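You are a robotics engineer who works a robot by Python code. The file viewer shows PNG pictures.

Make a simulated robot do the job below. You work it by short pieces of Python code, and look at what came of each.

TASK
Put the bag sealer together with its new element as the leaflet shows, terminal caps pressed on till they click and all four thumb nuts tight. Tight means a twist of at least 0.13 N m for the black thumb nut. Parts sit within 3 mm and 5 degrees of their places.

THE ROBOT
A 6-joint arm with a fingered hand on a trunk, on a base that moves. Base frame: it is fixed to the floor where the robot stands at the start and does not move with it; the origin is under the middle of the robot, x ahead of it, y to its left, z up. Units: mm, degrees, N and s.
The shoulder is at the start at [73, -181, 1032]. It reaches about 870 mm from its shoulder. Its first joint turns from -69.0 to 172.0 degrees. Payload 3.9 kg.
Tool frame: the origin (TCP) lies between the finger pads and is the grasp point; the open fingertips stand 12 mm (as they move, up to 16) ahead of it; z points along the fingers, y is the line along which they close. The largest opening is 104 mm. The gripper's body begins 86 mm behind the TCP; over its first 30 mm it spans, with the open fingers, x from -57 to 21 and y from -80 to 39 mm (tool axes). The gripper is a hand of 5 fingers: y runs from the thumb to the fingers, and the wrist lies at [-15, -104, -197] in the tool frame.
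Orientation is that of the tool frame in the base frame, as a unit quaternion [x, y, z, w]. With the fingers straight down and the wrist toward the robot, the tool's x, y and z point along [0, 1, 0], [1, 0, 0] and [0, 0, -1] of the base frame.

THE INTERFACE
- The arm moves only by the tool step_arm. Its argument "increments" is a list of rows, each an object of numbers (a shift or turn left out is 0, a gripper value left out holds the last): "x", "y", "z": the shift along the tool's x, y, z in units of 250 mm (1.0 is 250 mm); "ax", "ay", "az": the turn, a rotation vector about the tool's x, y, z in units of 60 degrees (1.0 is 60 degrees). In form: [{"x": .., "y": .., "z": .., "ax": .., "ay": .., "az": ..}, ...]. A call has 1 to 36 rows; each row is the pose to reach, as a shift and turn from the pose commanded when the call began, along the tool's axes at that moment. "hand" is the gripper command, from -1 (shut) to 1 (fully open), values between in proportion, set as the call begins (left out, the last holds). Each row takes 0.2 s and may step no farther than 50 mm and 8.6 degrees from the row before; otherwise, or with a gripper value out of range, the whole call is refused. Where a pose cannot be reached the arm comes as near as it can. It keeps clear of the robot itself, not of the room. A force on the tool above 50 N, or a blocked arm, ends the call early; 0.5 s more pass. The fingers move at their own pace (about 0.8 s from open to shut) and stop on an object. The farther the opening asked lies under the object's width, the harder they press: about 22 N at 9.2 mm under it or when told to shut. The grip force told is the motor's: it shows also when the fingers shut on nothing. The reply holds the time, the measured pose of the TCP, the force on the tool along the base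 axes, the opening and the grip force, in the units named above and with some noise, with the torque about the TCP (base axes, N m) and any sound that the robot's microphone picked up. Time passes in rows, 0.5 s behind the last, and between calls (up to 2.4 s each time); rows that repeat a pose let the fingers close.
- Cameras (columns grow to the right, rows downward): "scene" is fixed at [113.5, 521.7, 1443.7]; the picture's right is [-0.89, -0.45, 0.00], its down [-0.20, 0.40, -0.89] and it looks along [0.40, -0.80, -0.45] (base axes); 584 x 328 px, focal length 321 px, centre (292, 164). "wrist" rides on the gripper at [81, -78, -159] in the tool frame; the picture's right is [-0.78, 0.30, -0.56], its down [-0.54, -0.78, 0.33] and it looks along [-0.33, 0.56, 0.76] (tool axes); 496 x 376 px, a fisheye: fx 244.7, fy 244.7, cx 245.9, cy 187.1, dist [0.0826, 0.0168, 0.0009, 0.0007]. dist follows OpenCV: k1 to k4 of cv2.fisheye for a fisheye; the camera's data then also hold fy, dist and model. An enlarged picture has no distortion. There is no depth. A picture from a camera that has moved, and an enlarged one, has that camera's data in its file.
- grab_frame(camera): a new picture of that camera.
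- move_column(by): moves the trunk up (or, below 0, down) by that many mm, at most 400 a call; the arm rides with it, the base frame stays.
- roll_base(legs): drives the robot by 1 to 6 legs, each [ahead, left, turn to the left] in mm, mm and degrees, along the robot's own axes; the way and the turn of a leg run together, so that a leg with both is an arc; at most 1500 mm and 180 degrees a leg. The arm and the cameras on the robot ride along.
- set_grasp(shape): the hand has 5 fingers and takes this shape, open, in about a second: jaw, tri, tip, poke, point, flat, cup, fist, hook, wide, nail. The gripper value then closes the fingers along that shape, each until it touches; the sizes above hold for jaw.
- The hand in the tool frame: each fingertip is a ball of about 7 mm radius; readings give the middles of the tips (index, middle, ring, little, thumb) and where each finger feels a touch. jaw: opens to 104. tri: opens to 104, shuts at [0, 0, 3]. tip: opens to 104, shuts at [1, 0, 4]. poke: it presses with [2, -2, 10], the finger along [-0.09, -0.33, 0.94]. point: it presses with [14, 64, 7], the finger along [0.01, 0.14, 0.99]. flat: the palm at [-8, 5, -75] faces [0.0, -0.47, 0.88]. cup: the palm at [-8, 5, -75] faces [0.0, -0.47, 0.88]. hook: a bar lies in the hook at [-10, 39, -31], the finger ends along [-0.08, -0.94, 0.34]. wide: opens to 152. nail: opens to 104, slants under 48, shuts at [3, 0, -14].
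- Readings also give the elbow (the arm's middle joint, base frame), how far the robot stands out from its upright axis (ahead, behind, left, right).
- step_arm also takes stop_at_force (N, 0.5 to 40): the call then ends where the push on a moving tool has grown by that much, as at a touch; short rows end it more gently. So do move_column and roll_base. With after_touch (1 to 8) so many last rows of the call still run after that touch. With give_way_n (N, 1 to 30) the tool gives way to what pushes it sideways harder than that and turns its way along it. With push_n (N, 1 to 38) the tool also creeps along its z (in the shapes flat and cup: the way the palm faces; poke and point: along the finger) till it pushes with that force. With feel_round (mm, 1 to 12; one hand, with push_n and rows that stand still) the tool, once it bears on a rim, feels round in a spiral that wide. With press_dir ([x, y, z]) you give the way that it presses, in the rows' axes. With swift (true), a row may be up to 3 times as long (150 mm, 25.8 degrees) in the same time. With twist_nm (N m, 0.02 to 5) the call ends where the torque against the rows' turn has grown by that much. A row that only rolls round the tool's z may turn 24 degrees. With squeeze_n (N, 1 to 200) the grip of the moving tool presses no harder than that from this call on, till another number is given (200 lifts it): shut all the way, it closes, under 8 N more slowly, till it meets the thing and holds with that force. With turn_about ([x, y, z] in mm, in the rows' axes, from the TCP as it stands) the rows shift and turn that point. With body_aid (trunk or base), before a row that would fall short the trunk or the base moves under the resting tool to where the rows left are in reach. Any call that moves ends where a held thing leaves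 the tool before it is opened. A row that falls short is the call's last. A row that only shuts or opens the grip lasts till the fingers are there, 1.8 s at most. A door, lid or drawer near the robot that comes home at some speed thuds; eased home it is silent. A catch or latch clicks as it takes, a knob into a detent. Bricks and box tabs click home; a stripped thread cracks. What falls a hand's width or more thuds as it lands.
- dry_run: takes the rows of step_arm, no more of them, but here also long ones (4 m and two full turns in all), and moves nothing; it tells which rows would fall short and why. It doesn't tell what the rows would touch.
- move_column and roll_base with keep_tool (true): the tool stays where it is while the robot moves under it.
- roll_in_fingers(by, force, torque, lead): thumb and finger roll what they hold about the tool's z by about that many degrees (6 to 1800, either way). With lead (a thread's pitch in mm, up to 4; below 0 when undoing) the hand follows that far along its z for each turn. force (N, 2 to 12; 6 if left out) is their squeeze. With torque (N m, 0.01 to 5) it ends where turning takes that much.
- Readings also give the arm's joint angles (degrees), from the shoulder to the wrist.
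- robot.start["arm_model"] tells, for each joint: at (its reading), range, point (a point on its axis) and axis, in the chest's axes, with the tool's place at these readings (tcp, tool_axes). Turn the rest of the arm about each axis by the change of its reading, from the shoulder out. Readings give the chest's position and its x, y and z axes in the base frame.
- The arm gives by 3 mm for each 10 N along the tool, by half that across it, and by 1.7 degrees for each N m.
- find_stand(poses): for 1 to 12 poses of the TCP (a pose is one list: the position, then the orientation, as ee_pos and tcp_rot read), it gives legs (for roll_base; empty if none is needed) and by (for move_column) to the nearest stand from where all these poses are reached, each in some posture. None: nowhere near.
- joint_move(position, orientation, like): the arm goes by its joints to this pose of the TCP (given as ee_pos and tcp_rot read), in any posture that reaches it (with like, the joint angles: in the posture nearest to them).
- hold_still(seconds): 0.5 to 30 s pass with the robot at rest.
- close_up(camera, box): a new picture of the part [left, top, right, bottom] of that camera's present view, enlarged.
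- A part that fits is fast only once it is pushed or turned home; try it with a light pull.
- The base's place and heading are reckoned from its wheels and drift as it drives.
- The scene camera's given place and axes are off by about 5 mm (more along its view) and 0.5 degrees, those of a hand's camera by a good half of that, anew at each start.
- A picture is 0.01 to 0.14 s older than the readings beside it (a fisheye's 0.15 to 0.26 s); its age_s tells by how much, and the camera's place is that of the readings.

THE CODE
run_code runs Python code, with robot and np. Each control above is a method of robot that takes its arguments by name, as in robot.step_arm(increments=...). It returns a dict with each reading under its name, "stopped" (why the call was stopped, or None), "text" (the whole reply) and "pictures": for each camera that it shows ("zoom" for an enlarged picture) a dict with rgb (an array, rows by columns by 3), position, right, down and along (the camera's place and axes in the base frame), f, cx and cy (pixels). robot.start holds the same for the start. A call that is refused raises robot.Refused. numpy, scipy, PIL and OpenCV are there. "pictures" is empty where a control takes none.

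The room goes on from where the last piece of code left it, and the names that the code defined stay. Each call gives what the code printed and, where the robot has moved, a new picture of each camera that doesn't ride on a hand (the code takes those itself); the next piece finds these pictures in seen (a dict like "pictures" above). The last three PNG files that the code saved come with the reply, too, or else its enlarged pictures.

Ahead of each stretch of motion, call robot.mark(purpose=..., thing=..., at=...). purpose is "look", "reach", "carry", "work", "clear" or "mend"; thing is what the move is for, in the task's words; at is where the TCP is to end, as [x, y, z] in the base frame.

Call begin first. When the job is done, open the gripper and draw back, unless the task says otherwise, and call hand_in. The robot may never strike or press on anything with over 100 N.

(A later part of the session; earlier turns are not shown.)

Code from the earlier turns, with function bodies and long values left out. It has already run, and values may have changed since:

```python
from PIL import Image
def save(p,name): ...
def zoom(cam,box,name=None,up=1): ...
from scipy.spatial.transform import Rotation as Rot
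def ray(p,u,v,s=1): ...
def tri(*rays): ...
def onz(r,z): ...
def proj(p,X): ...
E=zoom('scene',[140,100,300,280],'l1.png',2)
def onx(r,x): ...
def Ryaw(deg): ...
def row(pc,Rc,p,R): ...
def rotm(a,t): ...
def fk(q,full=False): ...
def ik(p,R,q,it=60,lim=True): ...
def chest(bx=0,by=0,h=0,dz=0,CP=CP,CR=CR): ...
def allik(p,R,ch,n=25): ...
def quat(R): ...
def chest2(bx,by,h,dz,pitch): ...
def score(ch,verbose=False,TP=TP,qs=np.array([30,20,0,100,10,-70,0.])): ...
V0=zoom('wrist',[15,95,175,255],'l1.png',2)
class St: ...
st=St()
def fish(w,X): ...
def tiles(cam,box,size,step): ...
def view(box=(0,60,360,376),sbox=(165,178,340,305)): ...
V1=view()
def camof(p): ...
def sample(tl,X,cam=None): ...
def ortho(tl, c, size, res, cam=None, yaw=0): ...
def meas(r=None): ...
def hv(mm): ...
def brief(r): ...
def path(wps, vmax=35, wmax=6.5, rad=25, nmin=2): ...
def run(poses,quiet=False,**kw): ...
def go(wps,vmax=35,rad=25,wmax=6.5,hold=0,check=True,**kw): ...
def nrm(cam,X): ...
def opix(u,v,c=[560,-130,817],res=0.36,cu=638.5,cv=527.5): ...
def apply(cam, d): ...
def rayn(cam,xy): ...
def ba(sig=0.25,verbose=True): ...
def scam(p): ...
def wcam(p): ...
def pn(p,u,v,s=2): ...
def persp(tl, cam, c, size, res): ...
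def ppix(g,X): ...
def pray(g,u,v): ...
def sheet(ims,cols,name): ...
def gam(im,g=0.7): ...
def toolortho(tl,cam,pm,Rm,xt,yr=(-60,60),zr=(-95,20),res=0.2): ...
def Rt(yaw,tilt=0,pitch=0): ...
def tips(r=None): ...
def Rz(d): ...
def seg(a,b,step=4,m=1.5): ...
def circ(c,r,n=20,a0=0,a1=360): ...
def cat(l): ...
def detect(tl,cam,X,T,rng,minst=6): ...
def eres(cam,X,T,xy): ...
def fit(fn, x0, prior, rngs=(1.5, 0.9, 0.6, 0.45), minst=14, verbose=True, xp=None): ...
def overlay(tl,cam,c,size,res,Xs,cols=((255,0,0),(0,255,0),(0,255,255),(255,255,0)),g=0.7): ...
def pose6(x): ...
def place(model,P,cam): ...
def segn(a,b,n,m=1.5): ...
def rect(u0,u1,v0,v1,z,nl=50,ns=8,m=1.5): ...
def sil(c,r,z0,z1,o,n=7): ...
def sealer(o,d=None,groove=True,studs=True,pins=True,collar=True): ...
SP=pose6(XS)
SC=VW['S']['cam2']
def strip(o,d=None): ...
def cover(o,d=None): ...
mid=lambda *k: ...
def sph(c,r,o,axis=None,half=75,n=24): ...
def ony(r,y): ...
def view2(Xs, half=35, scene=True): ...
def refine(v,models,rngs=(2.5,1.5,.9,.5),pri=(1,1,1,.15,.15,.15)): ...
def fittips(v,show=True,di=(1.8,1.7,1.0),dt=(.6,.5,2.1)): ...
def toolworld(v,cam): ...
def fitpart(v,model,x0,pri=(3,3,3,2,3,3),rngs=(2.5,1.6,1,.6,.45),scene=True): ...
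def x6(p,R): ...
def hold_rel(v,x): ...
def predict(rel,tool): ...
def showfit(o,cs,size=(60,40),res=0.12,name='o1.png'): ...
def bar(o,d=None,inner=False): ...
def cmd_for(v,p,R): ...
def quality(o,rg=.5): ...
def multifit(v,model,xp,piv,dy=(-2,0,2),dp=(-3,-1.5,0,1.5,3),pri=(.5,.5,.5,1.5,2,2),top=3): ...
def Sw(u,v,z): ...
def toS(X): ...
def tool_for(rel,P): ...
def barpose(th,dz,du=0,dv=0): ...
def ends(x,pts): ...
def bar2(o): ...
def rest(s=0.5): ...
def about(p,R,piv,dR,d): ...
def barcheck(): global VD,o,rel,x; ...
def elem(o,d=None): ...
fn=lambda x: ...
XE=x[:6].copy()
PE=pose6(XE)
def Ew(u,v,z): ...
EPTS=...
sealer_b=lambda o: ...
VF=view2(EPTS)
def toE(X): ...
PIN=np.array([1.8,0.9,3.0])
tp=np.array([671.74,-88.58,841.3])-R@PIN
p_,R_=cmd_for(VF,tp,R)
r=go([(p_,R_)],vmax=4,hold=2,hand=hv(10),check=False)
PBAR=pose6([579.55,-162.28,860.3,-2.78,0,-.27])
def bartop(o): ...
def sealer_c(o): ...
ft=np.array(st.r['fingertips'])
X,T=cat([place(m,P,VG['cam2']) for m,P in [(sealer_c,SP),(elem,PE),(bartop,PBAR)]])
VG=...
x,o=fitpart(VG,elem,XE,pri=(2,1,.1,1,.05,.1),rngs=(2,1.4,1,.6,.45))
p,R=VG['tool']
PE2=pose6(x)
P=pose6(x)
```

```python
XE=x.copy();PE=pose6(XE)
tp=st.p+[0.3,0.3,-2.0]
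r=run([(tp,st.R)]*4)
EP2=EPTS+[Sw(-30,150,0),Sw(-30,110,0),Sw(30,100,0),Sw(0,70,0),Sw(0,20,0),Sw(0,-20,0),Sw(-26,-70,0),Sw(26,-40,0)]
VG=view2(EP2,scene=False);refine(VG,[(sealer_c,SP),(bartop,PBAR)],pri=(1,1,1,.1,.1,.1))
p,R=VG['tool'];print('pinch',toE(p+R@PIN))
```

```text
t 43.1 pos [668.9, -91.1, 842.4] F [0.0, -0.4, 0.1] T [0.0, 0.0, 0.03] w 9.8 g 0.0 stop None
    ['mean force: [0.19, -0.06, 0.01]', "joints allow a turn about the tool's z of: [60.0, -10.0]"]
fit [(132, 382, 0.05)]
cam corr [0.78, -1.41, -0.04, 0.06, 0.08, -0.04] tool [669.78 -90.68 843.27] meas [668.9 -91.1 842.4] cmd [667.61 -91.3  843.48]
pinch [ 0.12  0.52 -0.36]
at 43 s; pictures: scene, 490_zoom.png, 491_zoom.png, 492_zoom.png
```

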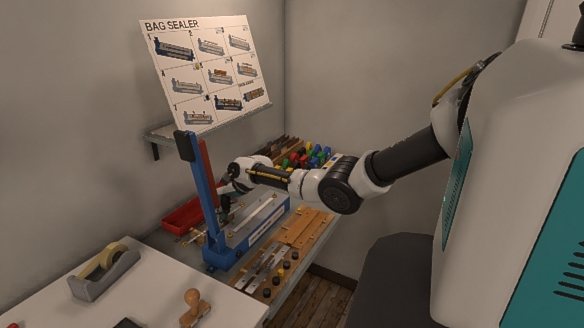

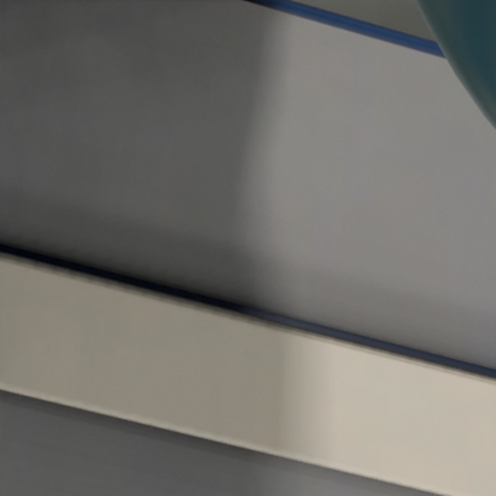

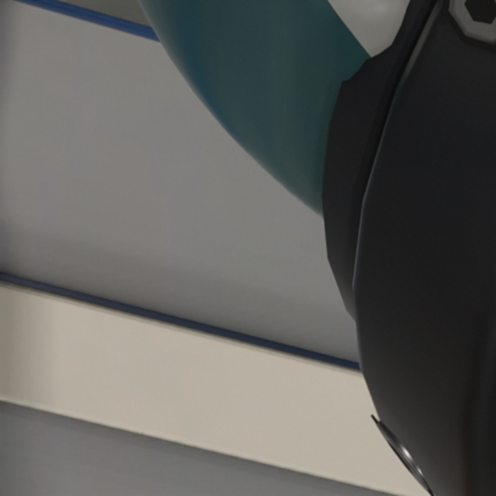

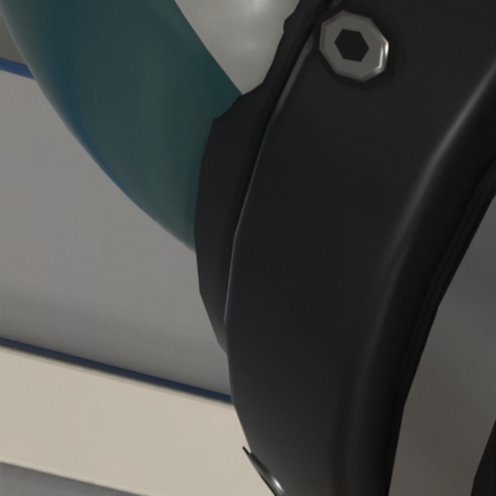

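```python
r=run([(st.p,st.R)]*6,hand=hv(1.5),squeeze_n=4);print(r['fingertips'])
VH=view2(EP2);refine(VH,[(sealer_c,SP),(bartop,PBAR)],pri=(1,1,1,.1,.1,.1))
x,o=multifit(VH,elem,XE.copy(),PE[0],dy=(-3,-1.5,0,1.5,3),dp=(-1,0,1),pri=(1,1,1,1.5,1.5,5))
P=pose6(x);showfit(o,[P[0]+P[1]@[0,v,0] for v in (115,0,-115)],(36,28),0.09)
```

```text
t 45.0 pos [668.8, -91.1, 842.2] F [0.6, -0.1, 0.4] T [0.04, 0.01, -0.03] w 0.0 g 4.1 stop None
    ['mean force: [0.14, 0.0, -0.06]', 'touch: [[2.4, -1.1, -1.3], -, -, -, [1.8, -0.9, -0.9]]', "joints allow a turn about the tool's z of: [60.0, -10.0]"]
[[2.0, 3.3, 4.0], [-9.1, -3.6, -54.7], [-25.5, -6.3, -62.5], [-35.7, -7.7, -67.3], [-0.7, -6.9, 3.8]]
fit [(130, 382, 0.06)]
cam corr [0.85, -1.36, -0.08, 0.05, 0.07, -0.03] tool [669.7  -90.72 843.17] meas [668.8 -91.1 842.2] cmd [667.61 -91.3  843.48]
45 [670.39 -87.59 842.15  -3.62  -0.4    4.65]
44 [669.88 -86.07 843.23  -3.59  -0.17  -0.43]
42 [670.07 -87.   841.93  -2.25   2.03  19.74]
fit [(28, 188, 0.13), (49, 188, 0.16)]
part [670.12 -87.73 842.41  -3.74  -0.58   6.05] sd [0.1  0.16 0.14 0.05 0.04 1.01]
at 45 s; pictures: scene, o1.png
```

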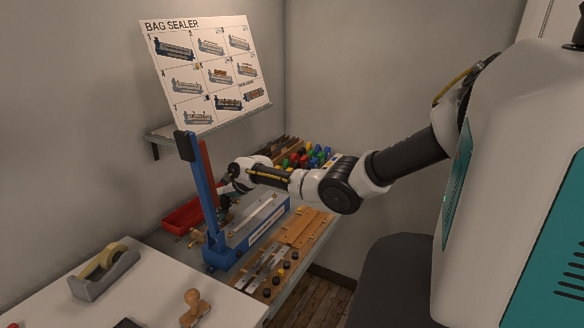

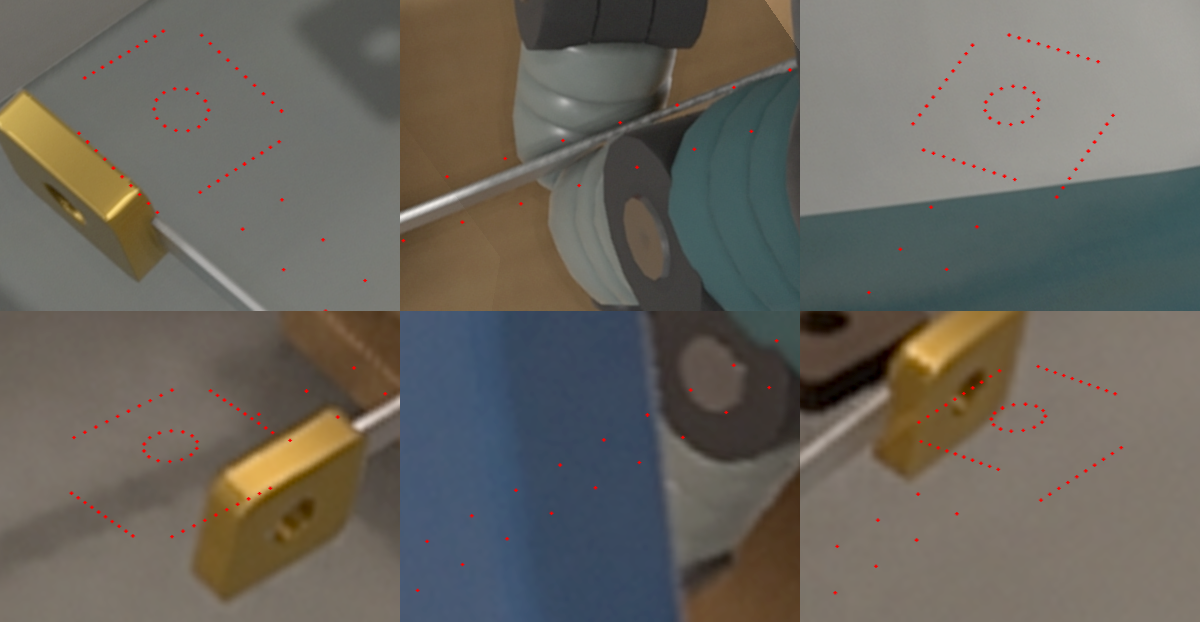

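```python
def boxedges(lo,hi,o,n=8,m=1.8,outline=True):
    lo=np.array(lo,float);hi=np.array(hi,float);L=[]
    vis=lambda ax,s:(o[ax]>hi[ax]) if s else (o[ax]<lo[ax])
    for ax in range(3):
        a,b=[k for k in range(3) if k!=ax]
        for sa in (0,1):
            for sb in (0,1):
                if vis(a,sa)!=vis(b,sb):
                    p=lo.copy();p[a]=(lo,hi)[sa][a];p[b]=(lo,hi)[sb][b];q=p.copy();q[ax]=hi[ax]
                    L.append(segn(p,q,n if (hi-lo)[ax]>5 else max(2,n//3),m if (hi-lo)[ax]>5 else (hi-lo)[ax]*.3))
    return L
def poseE(x): return np.array(x[:3]),Rot.from_euler('ZXY',x[3:6],degrees=True).as_matrix()
def elemg(os_):
    L=boxedges([-2.4,-108,0],[2.4,108,.7],os_,40)
    L=[l for l in L if len(l[0])==40]
    for v in(-118,118):L+=boxedges([-7.05,v-8,0],[7.05,v+8,3.7],os_,9)+[circ([0,v,3.7 if os_[2]>0 else 0],2.45,12)]
    return cat(L)
def fitE(v,x0,pri,rngs=(2.5,1.6,1,.6,.45),verbose=False):
    vs=[(v['wt'],v['cam2'])]+([(v['st'],SC)] if v['st'] else []);x=np.array(x0,float)
    for rg in rngs:
        P=poseE(x);ms=[elemg(P[1].T@(cam[0]-P[0])) for tl,cam in vs]
        def fn(y):
            p,R=poseE(y);return [(tl,cam,p+X@R.T,T@R.T) for (tl,cam),(X,T) in zip(vs,ms)]
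        x=fit(fn,x,pri,rngs=(rg,),verbose=False,xp=x0)
    return x,fn(x)
res=[]
for yw in (-1,1,3,5):
    for rl in (-90,-105):
        x,o=fitE(VH,[670.5,-88.3,843.9,yw,0,rl],(1,1,.5,2,.5,10));res.append((quality(o),x,o))
res.sort(key=lambda t:-t[0])
for q,x,o in res[:3]:print(round(q),x)
q,x,o=res[0];XF=x.copy();P=poseE(x);showfit(o,[P[0]+P[1]@[0,v,0] for v in (115,0,-115)],(36,28),0.09)
p,R=VH['tool'];print('in tool',R.T@(P[0]-p),R.T@P[1])
w0=robot.start['pictures'];print('shelf',tri(ray(E,776,12,2),ray(V0,742,15,2)),tri(ray(E,306,131,2),ray(V0,742,15,2)))
```

```text
152 [ 671.35  -90.38  845.2     1.55   -0.5  -102.86]
152 [ 671.35  -90.37  845.2     1.55   -0.49 -102.9 ]
117 [ 671.79  -88.28  844.62    2.83    0.93 -102.92]
in tool [ 1.24  1.59 -1.72] [[ 0.3   0.92 -0.24]
 [-0.22 -0.17 -0.96]
 [-0.93  0.34  0.15]]
shelf (array([ 528.53, -127.95, 1258.02]), [46.98773651860712, 46.987736518607434]) (array([ 771.65,   -5.89, 1110.28]), [39.44016311785474, 39.44016311785469])
at 45 s; pictures: o1.png
```

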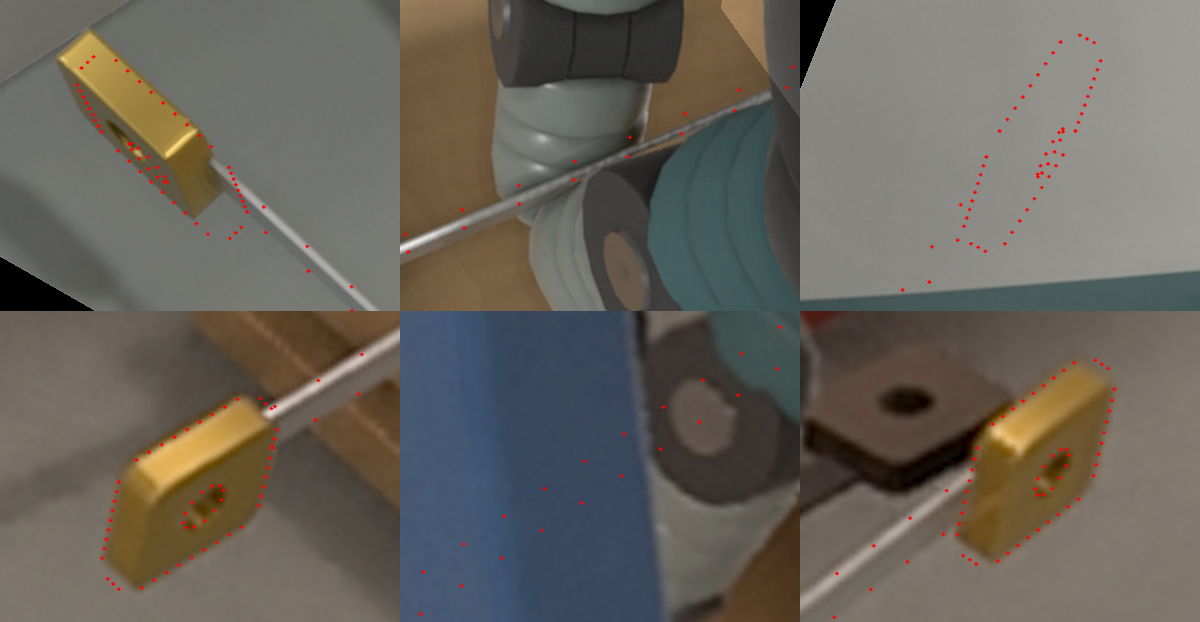

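```python
res=[]
for yy in (-88.5,-87):
  for yw in (1.5,2.5,3.5):
    for rl in (-95,-103):
        x,o=fitE(VH,[670.8,yy,843.9,yw,0,rl],(.7,.7,.2,1,.1,6),rngs=(1.6,1,.6,.45));res.append((quality(o),x,o))
res.sort(key=lambda t:-t[0])
for q,x,o in res[:3]:print(round(q),x)
q,x,o=res[0];XF=x.copy();P=poseE(x);showfit(o,[P[0]+P[1]@[0,v,0] for v in (115,0,-115)],(36,28),0.09)
p,R=VH['tool'];print('in tool',R.T@(P[0]-p),R.T@P[1])
print('shelf L front',tri(ray(E,306,131,2),ray(V0,742,15,2)))
for xx in (740,770,800):print(onx(ray(E,776,12,2),xx),onx(ray(E,420,165,2),xx),onx(ray(V0,742,15,2),xx),onx(ray(V0,985,215,2),xx))
```

```text
145 [ 670.65  -89.62  845.97    1.61   -0.42 -103.14]
125 [ 670.83  -87.22  843.93    1.2    -0.02 -102.19]
124 [ 670.77  -89.12  845.81    1.93   -0.06 -102.67]
in tool [ 2.1   0.78 -2.22] [[ 0.3   0.92 -0.24]
 [-0.23 -0.17 -0.96]
 [-0.93  0.34  0.16]]
shelf L front (array([ 771.65,   -5.89, 1110.28]), [39.44016311785474, 39.44016311785469])
[ 740.   -555.45 1085.6 ] [ 740.    -36.32 1105.68] [ 740.    -24.8  1091.25] [ 740.   -191.94 1089.33]
[ 770.   -607.03 1068.45] [ 770.    -63.04 1089.49] [ 770.     -8.84 1057.76] [ 770.   -186.62 1055.72]
[ 800.   -658.61 1051.3 ] [ 800.    -89.76 1073.3 ] [ 800.      7.12 1024.28] [ 800.   -181.3  1022.12]
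at 45 s; pictures: o1.png
```

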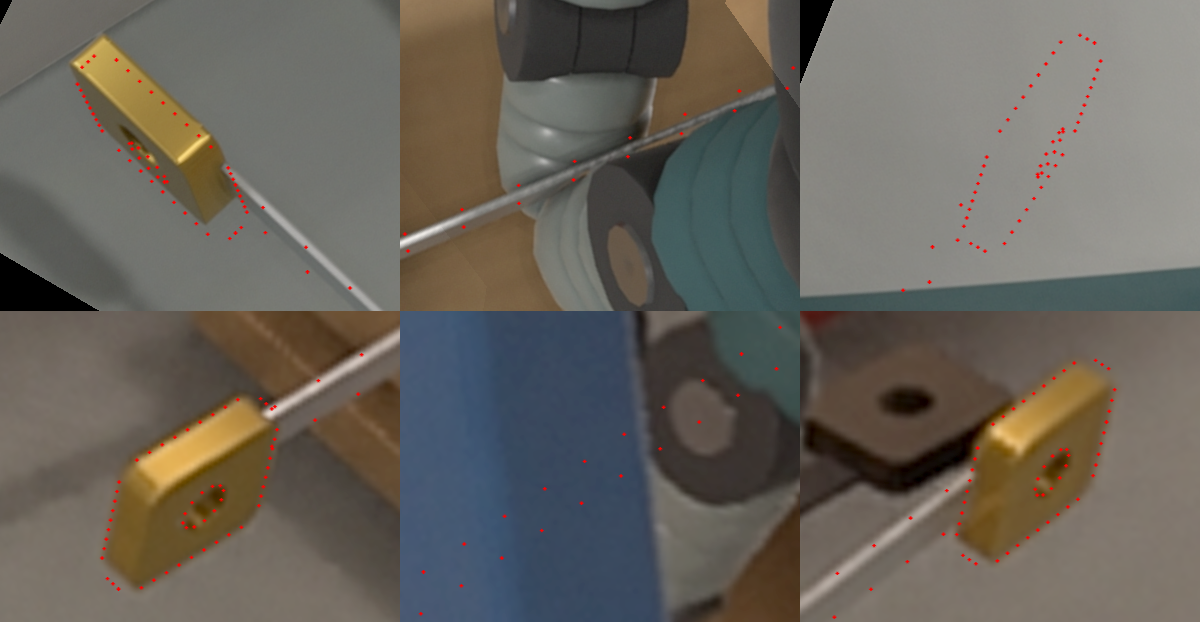

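```python
d=SC[0]-XF[:3];d/=np.linalg.norm(d);res=[]
for t_ in (1,2,3,4):
    for pt in (-.4,.3):
        x0=XF.copy();x0[:3]+=t_*d;x0[4]=pt;x0[3]+=(pt+.4)*0.75
        x,o=fitE(VH,x0,(1,1,1,1,1,6),rngs=(1.2,.8,.45));res.append((quality(o),x,o))
res.sort(key=lambda t:-t[0])
for q,x,o in res[:3]:print(round(q),x)
q,x,o=res[0];XF=x.copy();P=poseE(x);showfit(o,[P[0]+P[1]@[0,v,0] for v in (115,0,-115)],(36,28),0.09)
p,R=VH['tool'];print('in tool',R.T@(P[0]-p),R.T@P[1])
```

```text
145 [ 670.61  -89.6   846.02    1.6    -0.43 -103.09]
144 [ 670.53  -89.54  846.1     1.6    -0.44 -103.15]
142 [ 670.52  -89.51  846.1     1.62   -0.42 -102.98]
in tool [ 2.13  0.74 -2.26] [[ 0.3   0.92 -0.24]
 [-0.23 -0.17 -0.96]
 [-0.93  0.34  0.16]]
at 45 s; pictures: o1.png
```

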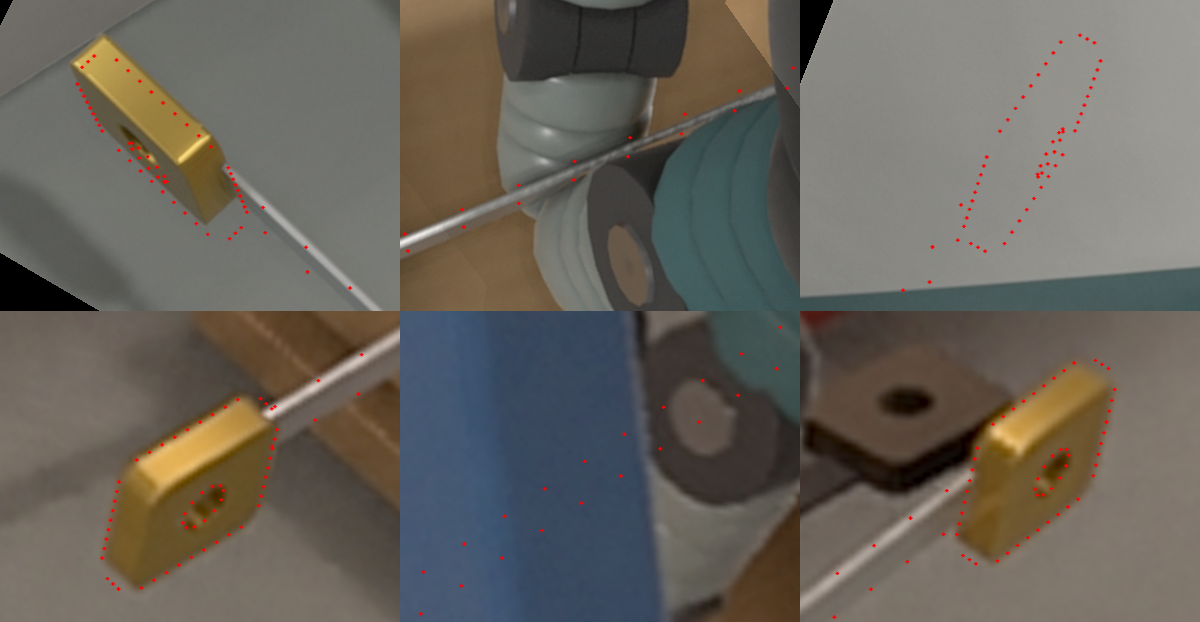

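```python
cL=P[0]+P[1]@[0,115,0];cR=P[0]+P[1]@[0,-115,0]
i1,g1=persp(VH['wt'],VH['cam2'],cL,(30,30),0.06);i2,g2=persp(VH['st'],SC,cL,(30,30),0.06);i3,g3=persp(VH['st'],SC,cR,(30,30),0.06);i4,g4=persp(VH['wt'],VH['cam2'],P[0],(30,30),0.06)
sheet([gam(i1),gam(i2),gam(i3),gam(i4)],2,'o1.png')
```

```text
at 45 s; pictures: o1.png
```

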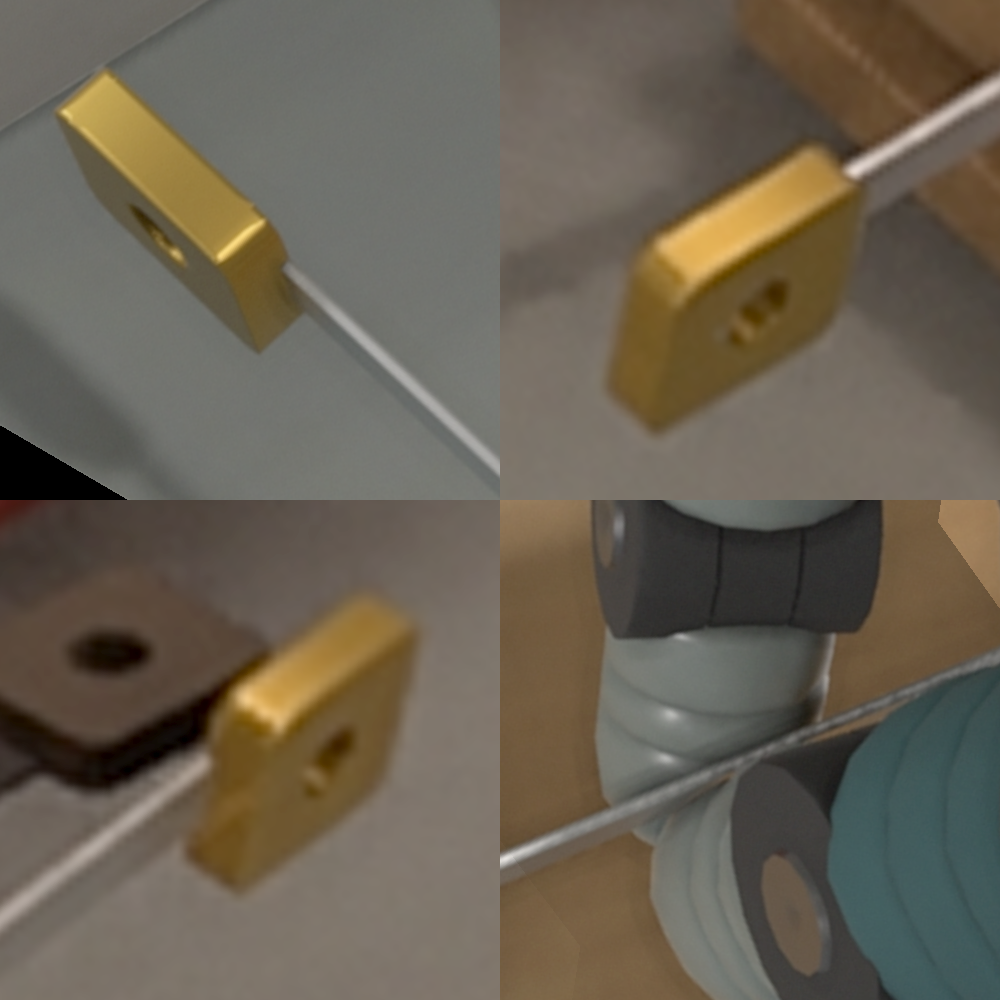

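```python
hl,e=tri(pray(g1,159,233),pray(g2,259,313));print(hl,e)
o_,d_=pray(g3,329,260);ts=np.linspace(900,1300,4001);k=np.argmin(np.abs(np.linalg.norm(o_+ts[:,None]*d_-hl,axis=1)-236));hr=o_+ts[k]*d_;print(hr,(hl+hr)/2)
ax_=(hl-hr)/236;x0=np.r_[(hl+hr)/2+[3.6,0,0.8],np.degrees(np.arctan2(-ax_[0],ax_[1])),np.degrees(np.arcsin(ax_[2])),-102];print(x0)
x,o=fitE(VH,x0,(.3,.3,.3,.3,.3,6),rngs=(.8,.45));print(x,quality(o));XF=x.copy();P=poseE(x)
p,R=VH['tool'];print('in tool',R.T@(P[0]-p),R.T@P[1])
showfit(o,[P[0]+P[1]@[0,v,0] for v in (115,0,-115)],(36,28),0.09)
for tl_ in (15,30,45,55):
    dR=Rot.from_rotvec(np.radians(tl_)*P[1][:,1]).as_matrix()
    pp,RR=about(p,R,P[0],dR,np.array([-6,0,12]))
    print(tl_,'wrist',pp+RR@[-15,-104,-197],'roll',np.degrees(np.arctan2((dR@P[1])[0,2],(dR@P[1])[2,2])))
    print('   ',robot.dry_run(increments=[row(st.p,st.R,*cmd_for(VH,pp,RR))])['text'].split('\n')[0])
```

```text
[663.14  29.19 845.5 ] [0.7579440071885811, 0.757944007188668]
[ 669.48 -206.72  846.75] [666.31 -88.76 846.12]
[ 669.91  -88.76  846.92    1.54   -0.3  -102.  ]
[ 670.47  -89.47  846.16    1.61   -0.43 -103.03] 140.3198879890153
in tool [ 2.28  0.58 -2.36] [[ 0.3   0.92 -0.24]
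 [-0.22 -0.17 -0.96]
 [-0.93  0.34  0.15]]
15 wrist [ 598.81 -153.89 1059.81] roll -88.0320061492991
    every row is in reach
30 wrist [ 653.15 -152.28 1070.41] roll -73.0279204262219
    would fall short: row 1 (row 1: the arm is stretched; short by 8.0 mm and 18.0 degrees; the last pose is in reach with the trunk moved by -250.0 mm; with body_aid the robot looks for a place from which the rows are in reach)
45 wrist [ 708.39 -150.76 1066.58] roll -58.026748258758985
    would fall short: row 1 (row 1: the arm is stretched; short by 11.0 mm and 34.0 degrees; the last pose is in reach with the trunk moved by -250.0 mm; with body_aid the robot looks for a place from which the rows are in reach)
55 wrist [ 743.84 -149.85 1056.1 ] roll -48.02777638137112
    would fall short: row 1 (row 1: the arm is stretched; short by 12.0 mm and 44.0 degrees; no clear posture reaches the last pose from here; it does with the base 200.0 mm ahead and 0.0 to the left; with body_aid the robot looks for a place from which the rows are in reach)
at 45 s; pictures: scene, o1.png
```

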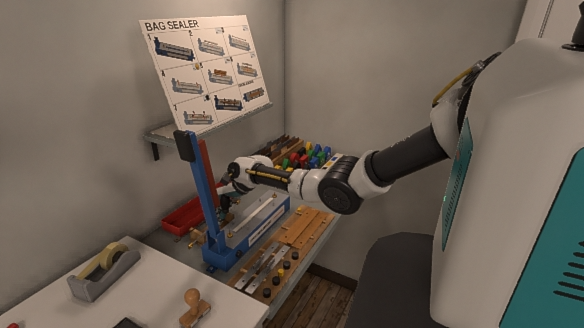

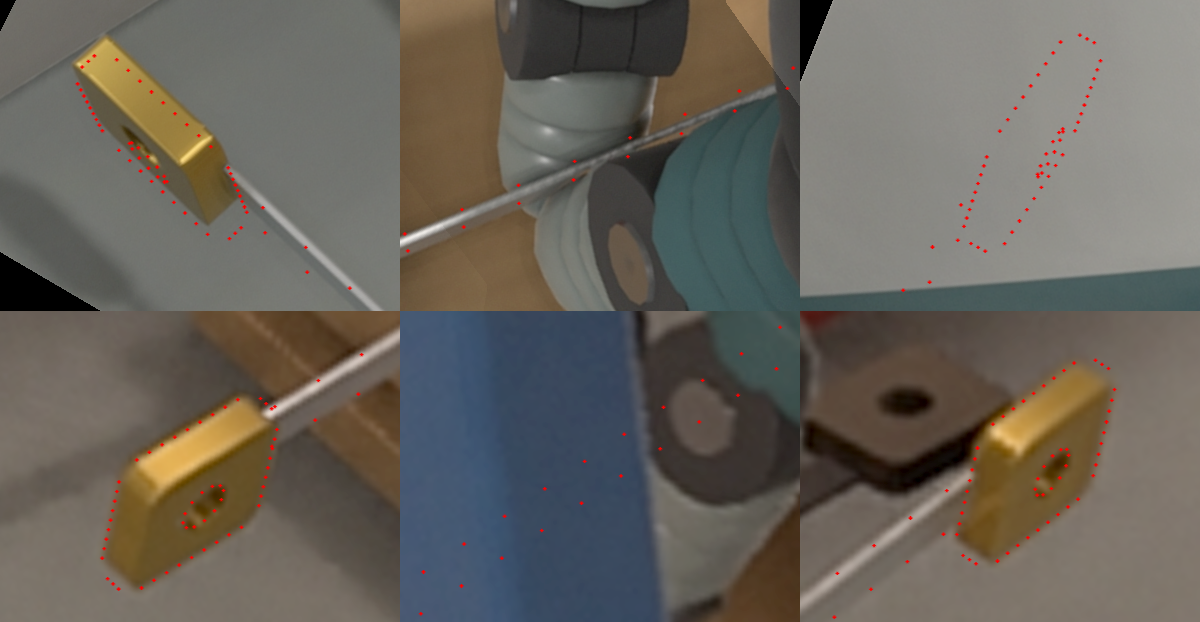

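```python
rest();print(st.r['fingertips'])
EP3=EP2+[P[0]+P[1]@[0,v,0] for v in (118,-118)]
VH=view2(EP3);refine(VH,[(sealer_c,SP),(bartop,PBAR)],pri=(1,1,1,.1,.1,.1))
res=[]
for dyw in (-1.5,0,1.5,3):
    for dz in (0,-1.5):
        x0=XF.copy();x0[3]+=dyw;x0[2]+=dz
        x,o=fitE(VH,x0,(1,1,1,1,1,6),rngs=(2,1.2,.8,.45));res.append((quality(o),x,o))
res.sort(key=lambda t:-t[0])
for q,x,o in res[:3]:print(round(q),x)
q,x,o=res[0];XF=x.copy();P=poseE(x);showfit(o,[P[0]+P[1]@[0,v,0] for v in (115,0,-115)],(36,28),0.09)
p,R=VH['tool'];print('in tool',R.T@(P[0]-p),R.T@P[1])
```

```text
t 45.5 pos [668.8, -91.1, 842.2] F [-0.4, 0.6, 0.1] T [-0.02, 0.01, -0.01] w 0.0 g 3.9 stop None
    ['mean force: [0.12, 0.13, -0.14]', 'touch: [[2.4, -0.8, -0.9], -, -, -, [2.9, -2.0, -0.7]]']
[[2.0, 3.3, 4.0], [-9.1, -3.6, -54.7], [-25.5, -6.3, -62.5], [-37.8, -7.0, -67.3], [-0.7, -6.9, 3.8]]
fit [(131, 382, 0.06)]
cam corr [0.86, -1.37, -0.09, 0.05, 0.06, -0.04] tool [669.69 -90.73 843.19] meas [668.8 -91.1 842.2] cmd [667.61 -91.3  843.48]
154 [ 671.35  -90.44  845.22    2.82   -0.89 -105.35]
154 [ 671.3   -90.38  845.25    2.84   -0.88 -105.36]
119 [ 668.88  -88.77  849.21    2.06   -0.73 -111.45]
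in tool [ 1.18  1.6  -1.73] [[ 0.29  0.92 -0.27]
 [-0.26 -0.2  -0.94]
 [-0.92  0.35  0.18]]
at 46 s; pictures: scene, o1.png
```

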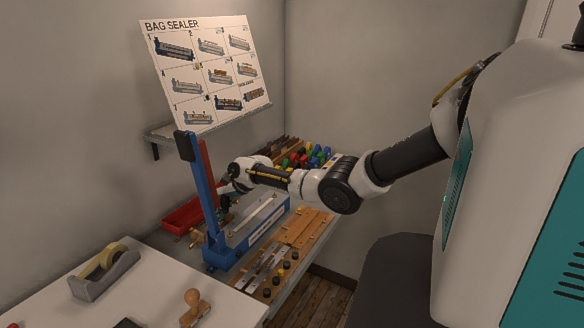

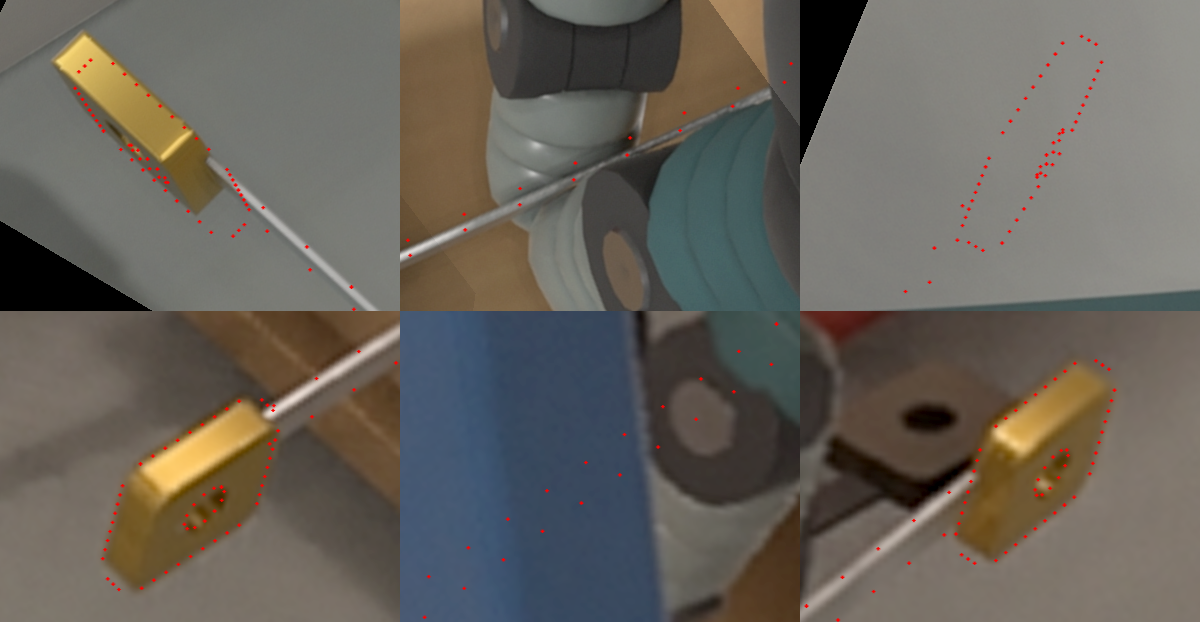

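```python
im=ortho(VG['wt'],Ew(12,55,0),(50,80),0.1,VG['cam2'],XE[3]);im2=ortho(V1['wt'],Ew(12,-55,0),(50,80),0.1,V1['cam2'],XE[3]);sheet([gam(im),gam(im2)],2,'o1.png')
p,R=VH['tool'];cE=np.array([670.0,-88.8,846.7]);axE=Rz(3.5)@[0,1,0]
for tl_ in (10,15,18,21,24):
    dR=Rz(-11.5)@Rot.from_rotvec(np.radians(tl_)*axE).as_matrix()
    pp,RR=about(p,R,cE,dR,np.array([-3,0.4,-1.5]));c_=cmd_for(VH,pp,RR)
    r_=st.r;cp=np.array(r_['chest position']);cr=np.array(r_['chest axes']).T
    print(tl_,'wrist',pp+RR@[-15,-104,-197],'cam',pp+RR@[85,-85,-169],ik(cr.T@(c_[0]-cp+[-2,2,2]),cr.T@c_[1],r_['joint angles'])[:2])
    print('   ',robot.dry_run(increments=[row(st.p,st.R,*c_)])['text'].split('\n')[0])
print(st.r['joint angles'])
```

```text
10 wrist [ 573.29 -135.36 1039.97] cam [ 627.21  -44.59 1040.44] (array([ 41.44,  13.45,   0.  ,  41.28,  19.65, -53.05,  17.15]), np.float64(0.005272523875544831))
    every row is in reach
15 wrist [ 590.43 -137.76 1046.75] cam [ 644.24  -46.99 1043.66] (array([ 48.94,  13.13,   0.  ,  29.02,  19.2 , -53.55,  15.3 ]), np.float64(0.005183263865794801))
    every row is in reach
18 wrist [ 600.97 -139.24 1050.08] cam [ 654.56  -48.44 1044.87] (array([ 53.01,  12.91,   0.  ,  22.2 ,  18.55, -53.62,  14.63]), np.float64(2.858344927569582))
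    would fall short: row 1 (row 1: the arm is stretched; short by 1.0 mm and 3.0 degrees; the last pose is in reach with the trunk moved by -100.0 mm; with body_aid the robot looks for a place from which the rows are in reach)
21 wrist [ 611.66 -140.75 1052.85] cam [ 664.93  -49.9  1045.53] (array([ 58.76,  12.66,   0.  ,  12.08,  17.91, -52.55,  13.25]), np.float64(17.71784267847941))
    would fall short: row 1 (row 1: the arm is stretched; short by 1.0 mm and 7.0 degrees; the last pose is in reach with the trunk moved by -150.0 mm; with body_aid the robot looks for a place from which the rows are in reach)
24 wrist [ 622.49 -142.27 1055.06] cam [ 675.32  -51.36 1045.65] (array([ 60.89,  12.46,   0.  ,   8.85,  16.93, -54.3 ,  13.48]), np.float64(25.11119429902627))
    would fall short: row 1 (row 1: the arm is stretched; short by 2.0 mm and 12.0 degrees; the last pose is in reach with the trunk moved by -150.0 mm; with body_aid the robot looks for a place from which the rows are in reach)
[38.2, 16.1, 0.0, 45.2, 33.4, -47.7, -1.6]
at 46 s; pictures: scene, o1.png
```

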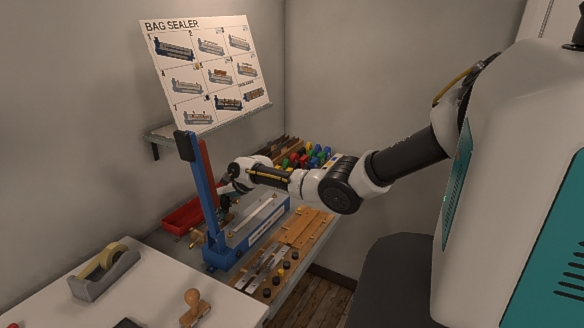

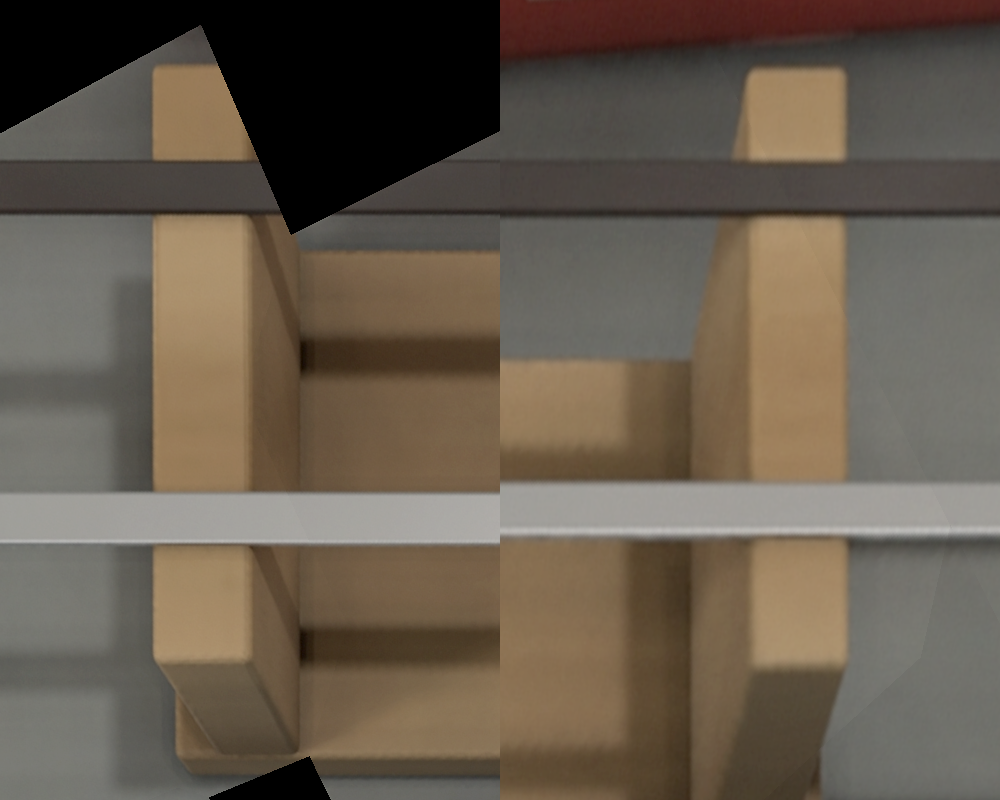

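```python
robot.mark(purpose='mend',thing='new element',at=[667,-91,843])
dR=Rz(-11.5)@Rot.from_rotvec(np.radians(14)*axE).as_matrix()
pp,RR=about(p,R,cE,dR,np.array([-3.5,0.4,-1.3]));c_=cmd_for(VH,pp,RR)
relE=(R.T@(cE-p),R.T@poseE(np.r_[cE,3.3,-.7,-106])[1])
r=go([c_],vmax=5,wmax=4,hold=2);print(r['fingertips'])
def xE(P): return np.r_[P[0],Rot.from_matrix(P[1]).as_euler('ZXY',degrees=True)]
def lookE(x0f,dyw=(-2,0,2),drl=(0,),dz=(0,),pri=(1,1,1,1.5,1,8),extra=(),show=True):
    global VH,XF,P,o
    VH=view2(EP2+[Ew(-8,118,3),Ew(-8,-118,3)]+list(extra));refine(VH,[(sealer_c,SP),(bartop,PBAR)],pri=(1,1,1,.1,.1,.1))
    xp=x0f(VH['tool']);print('pred',xp);res=[]
    for a in dyw:
        for b in drl:
            for c in dz:
                x0=xp.copy();x0[3]+=a;x0[5]+=b;x0[2]+=c
                x,o=fitE(VH,x0,pri,rngs=(2.5,1.5,.9,.45));res.append((quality(o),x,o))
    res.sort(key=lambda t:-t[0])
    for q,x,o in res[:3]:print(round(q),x)
    q,XF,o=res[0];P=poseE(XF)
    if show:showfit(o,[P[0]+P[1]@[0,v,0] for v in (115,0,-115)],(36,28),0.09)
    p,R=VH['tool'];print('in rest frame',toE(P[0]),'in tool',R.T@(P[0]-p))
lookE(lambda t:xE((t[0]+t[1]@relE[0],t[1]@relE[1])),dyw=(-2,0,2,4),drl=(0,-8))
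```

```text
t 48.0 pos [664.2, -91.7, 840.9] F [0.1, 0.2, 0.3] T [-0.03, 0.02, 0.01] w 0.0 g 4.2 stop None
    ['mean force: [-0.16, -0.17, -0.15]', 'touch: [[1.7, -0.6, -0.5], -, -, -, [3.3, -0.9, -0.8]]', "joints allow a turn about the tool's z of: [20.0, -10.0]"]
[[2.0, 3.3, 4.0], [-9.1, -3.6, -54.7], [-25.5, -6.3, -62.5], [-37.8, -7.0, -67.3], [0.4, -6.9, 3.0]]
fit [(176, 382, 0.07)]
cam corr [2.09, -0.17, 0.51, 0.0, -0.24, 0.19] tool [664.13 -90.68 840.77] meas [664.2 -91.7 840.9] cmd [662.91 -90.69 842.38]
pred [665.63 -88.96 844.07  -7.76  -0.72 -92.05]
100 [665.6  -92.05 844.37  -9.82  -0.6  -97.75]
99 [665.59 -92.04 844.4   -9.83  -0.61 -97.76]
75 [ 666.6   -88.07  843.14   -7.54    0.72 -101.2 ]
in rest frame [-4.79 -4.06  2.97] in tool [ 0.39  0.95 -3.99]
at 48 s; pictures: scene, o1.png
```

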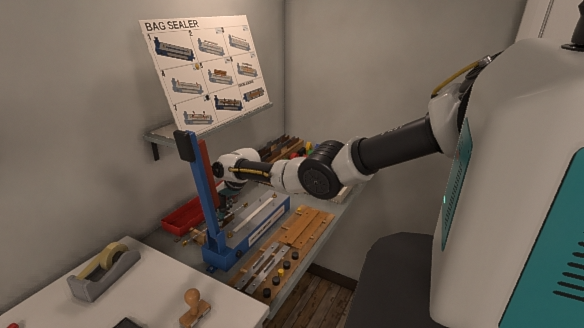

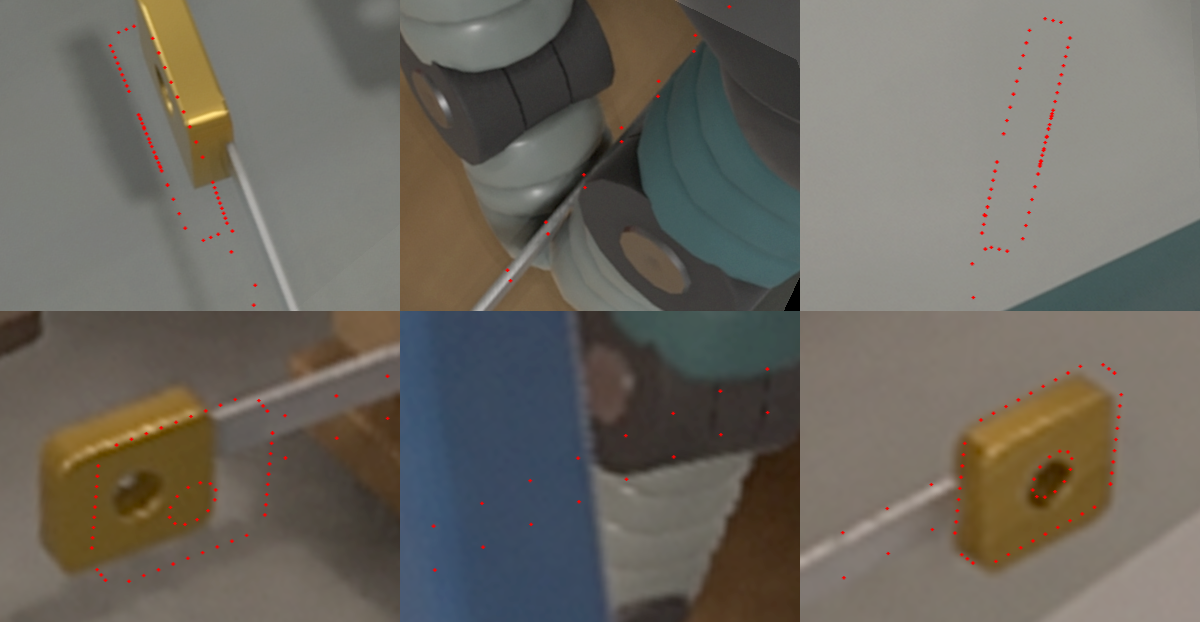

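```python
def fromholes(wl,sl,sr,roll,size=(36,28),res=0.09):
    global XF,P,o
    cL=P[0]+P[1]@[0,115,0];cR=P[0]+P[1]@[0,-115,0]
    g1=persp(VH['wt'],VH['cam2'],cL,size,res)[1];g2=persp(VH['st'],SC,cL,size,res)[1];g3=persp(VH['st'],SC,cR,size,res)[1]
    hl,e=tri(pray(g1,*wl),pray(g2,*sl));o_,d_=pray(g3,*sr);ts=np.linspace(900,1300,4001);k=np.argmin(np.abs(np.linalg.norm(o_+ts[:,None]*d_-hl,axis=1)-236));hr=o_+ts[k]*d_
    a=(hl-hr)/236;print(hl,e,hr);best=[]
    for rl in roll:
        x0=np.r_[0,0,0,np.degrees(np.arctan2(-a[0],a[1])),np.degrees(np.arcsin(a[2])),rl];x0[:3]=(hl+hr)/2-poseE(x0)[1]@[0,0,3.7]
        x,o=fitE(VH,x0,(.5,.5,.5,.4,.4,6),rngs=(1,.7,.45));best.append((quality(o),x,o));print(round(best[-1][0]),x)
    q,XF,o=max(best,key=lambda t:t[0]);P=poseE(XF);showfit(o,[P[0]+P[1]@[0,v,0] for v in (115,0,-115)],size,res)
    p,R=VH['tool'];print('in rest frame',toE(P[0]),'in tool',R.T@(P[0]-p))
fromholes((164,88),(138,183),(251,172),(-85,-92,-99))
```

```text
[685.62  28.4  843.52] [0.159585211723984, 0.15958521172395765] [ 638.39 -202.8   848.11]
177 [665.91 -88.06 845.95 -11.47  -1.09 -91.42]
176 [665.9  -88.06 845.96 -11.48  -1.09 -91.43]
180 [665.84 -88.   846.   -11.47  -1.09 -92.17]
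in rest frame [-5.06 -0.02  4.61] in tool [ 4.49 -0.57 -4.12]
at 48 s; pictures: o1.png
```

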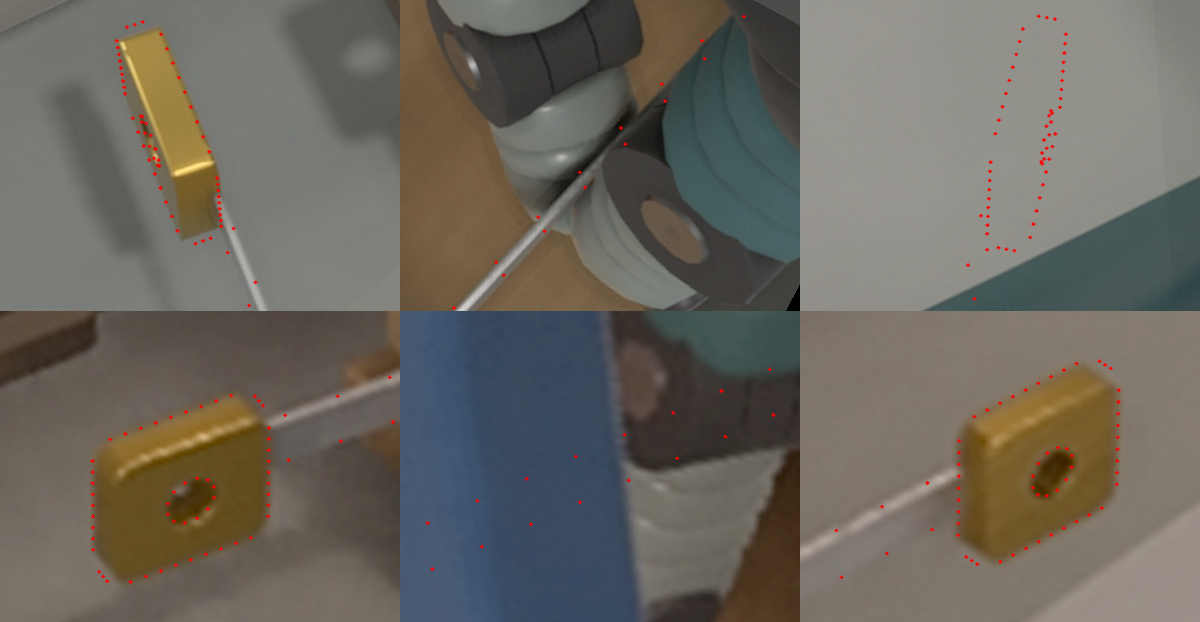

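```python
p,R=VH['tool'];relE=(R.T@(P[0]-p),R.T@P[1])
pp,RR=about(p,R,P[0],Rz(3.2),PE[1]@[1.5,0,-1.5]);c_=cmd_for(VH,pp,RR)
r=go([c_],vmax=3,wmax=1.5,hold=2,check=False);print(r['fingertips'],r['joint angles'])
lookE(lambda t:xE((t[0]+t[1]@relE[0],t[1]@relE[1])),dyw=(-1.5,0,1.5),dz=(0,1))
```

```text
t 49.5 pos [665.0, -91.6, 838.8] F [0.4, 0.5, -0.4] T [0.01, -0.01, 0.0] w 0.0 g 4.3 stop None
    ['mean force: [-0.38, -0.03, 0.01]', 'touch: [[3.3, -0.8, -1.2], -, -, -, [3.6, -0.8, -0.5]]', "joints allow a turn about the tool's z of: [20.0, 0.0]"]
[[2.0, 3.3, 4.0], [-9.1, -3.6, -54.7], [-25.5, -6.3, -62.5], [-37.8, -7.0, -67.3], [0.4, -6.9, 3.0]] [53.2, 13.3, 0.0, 20.8, 21.2, -49.7, 9.0]
fit [(163, 382, 0.05)]
cam corr [-0.12, -1.24, -0.03, 0.03, 0.0, -0.0] tool [666.43 -90.77 839.57] meas [665.  -91.6 838.8] cmd [664.55 -90.97 840.89]
pred [668.04 -88.   844.78  -8.59  -1.25 -91.82]
158 [668.15 -88.58 844.06  -8.65  -0.71 -92.49]
157 [668.14 -88.57 844.07  -8.65  -0.71 -92.48]
157 [668.17 -88.6  844.03  -8.65  -0.71 -92.65]
in rest frame [-2.71 -0.3   2.65] in tool [ 3.81 -0.13 -3.65]
at 50 s; pictures: scene, o1.png
```

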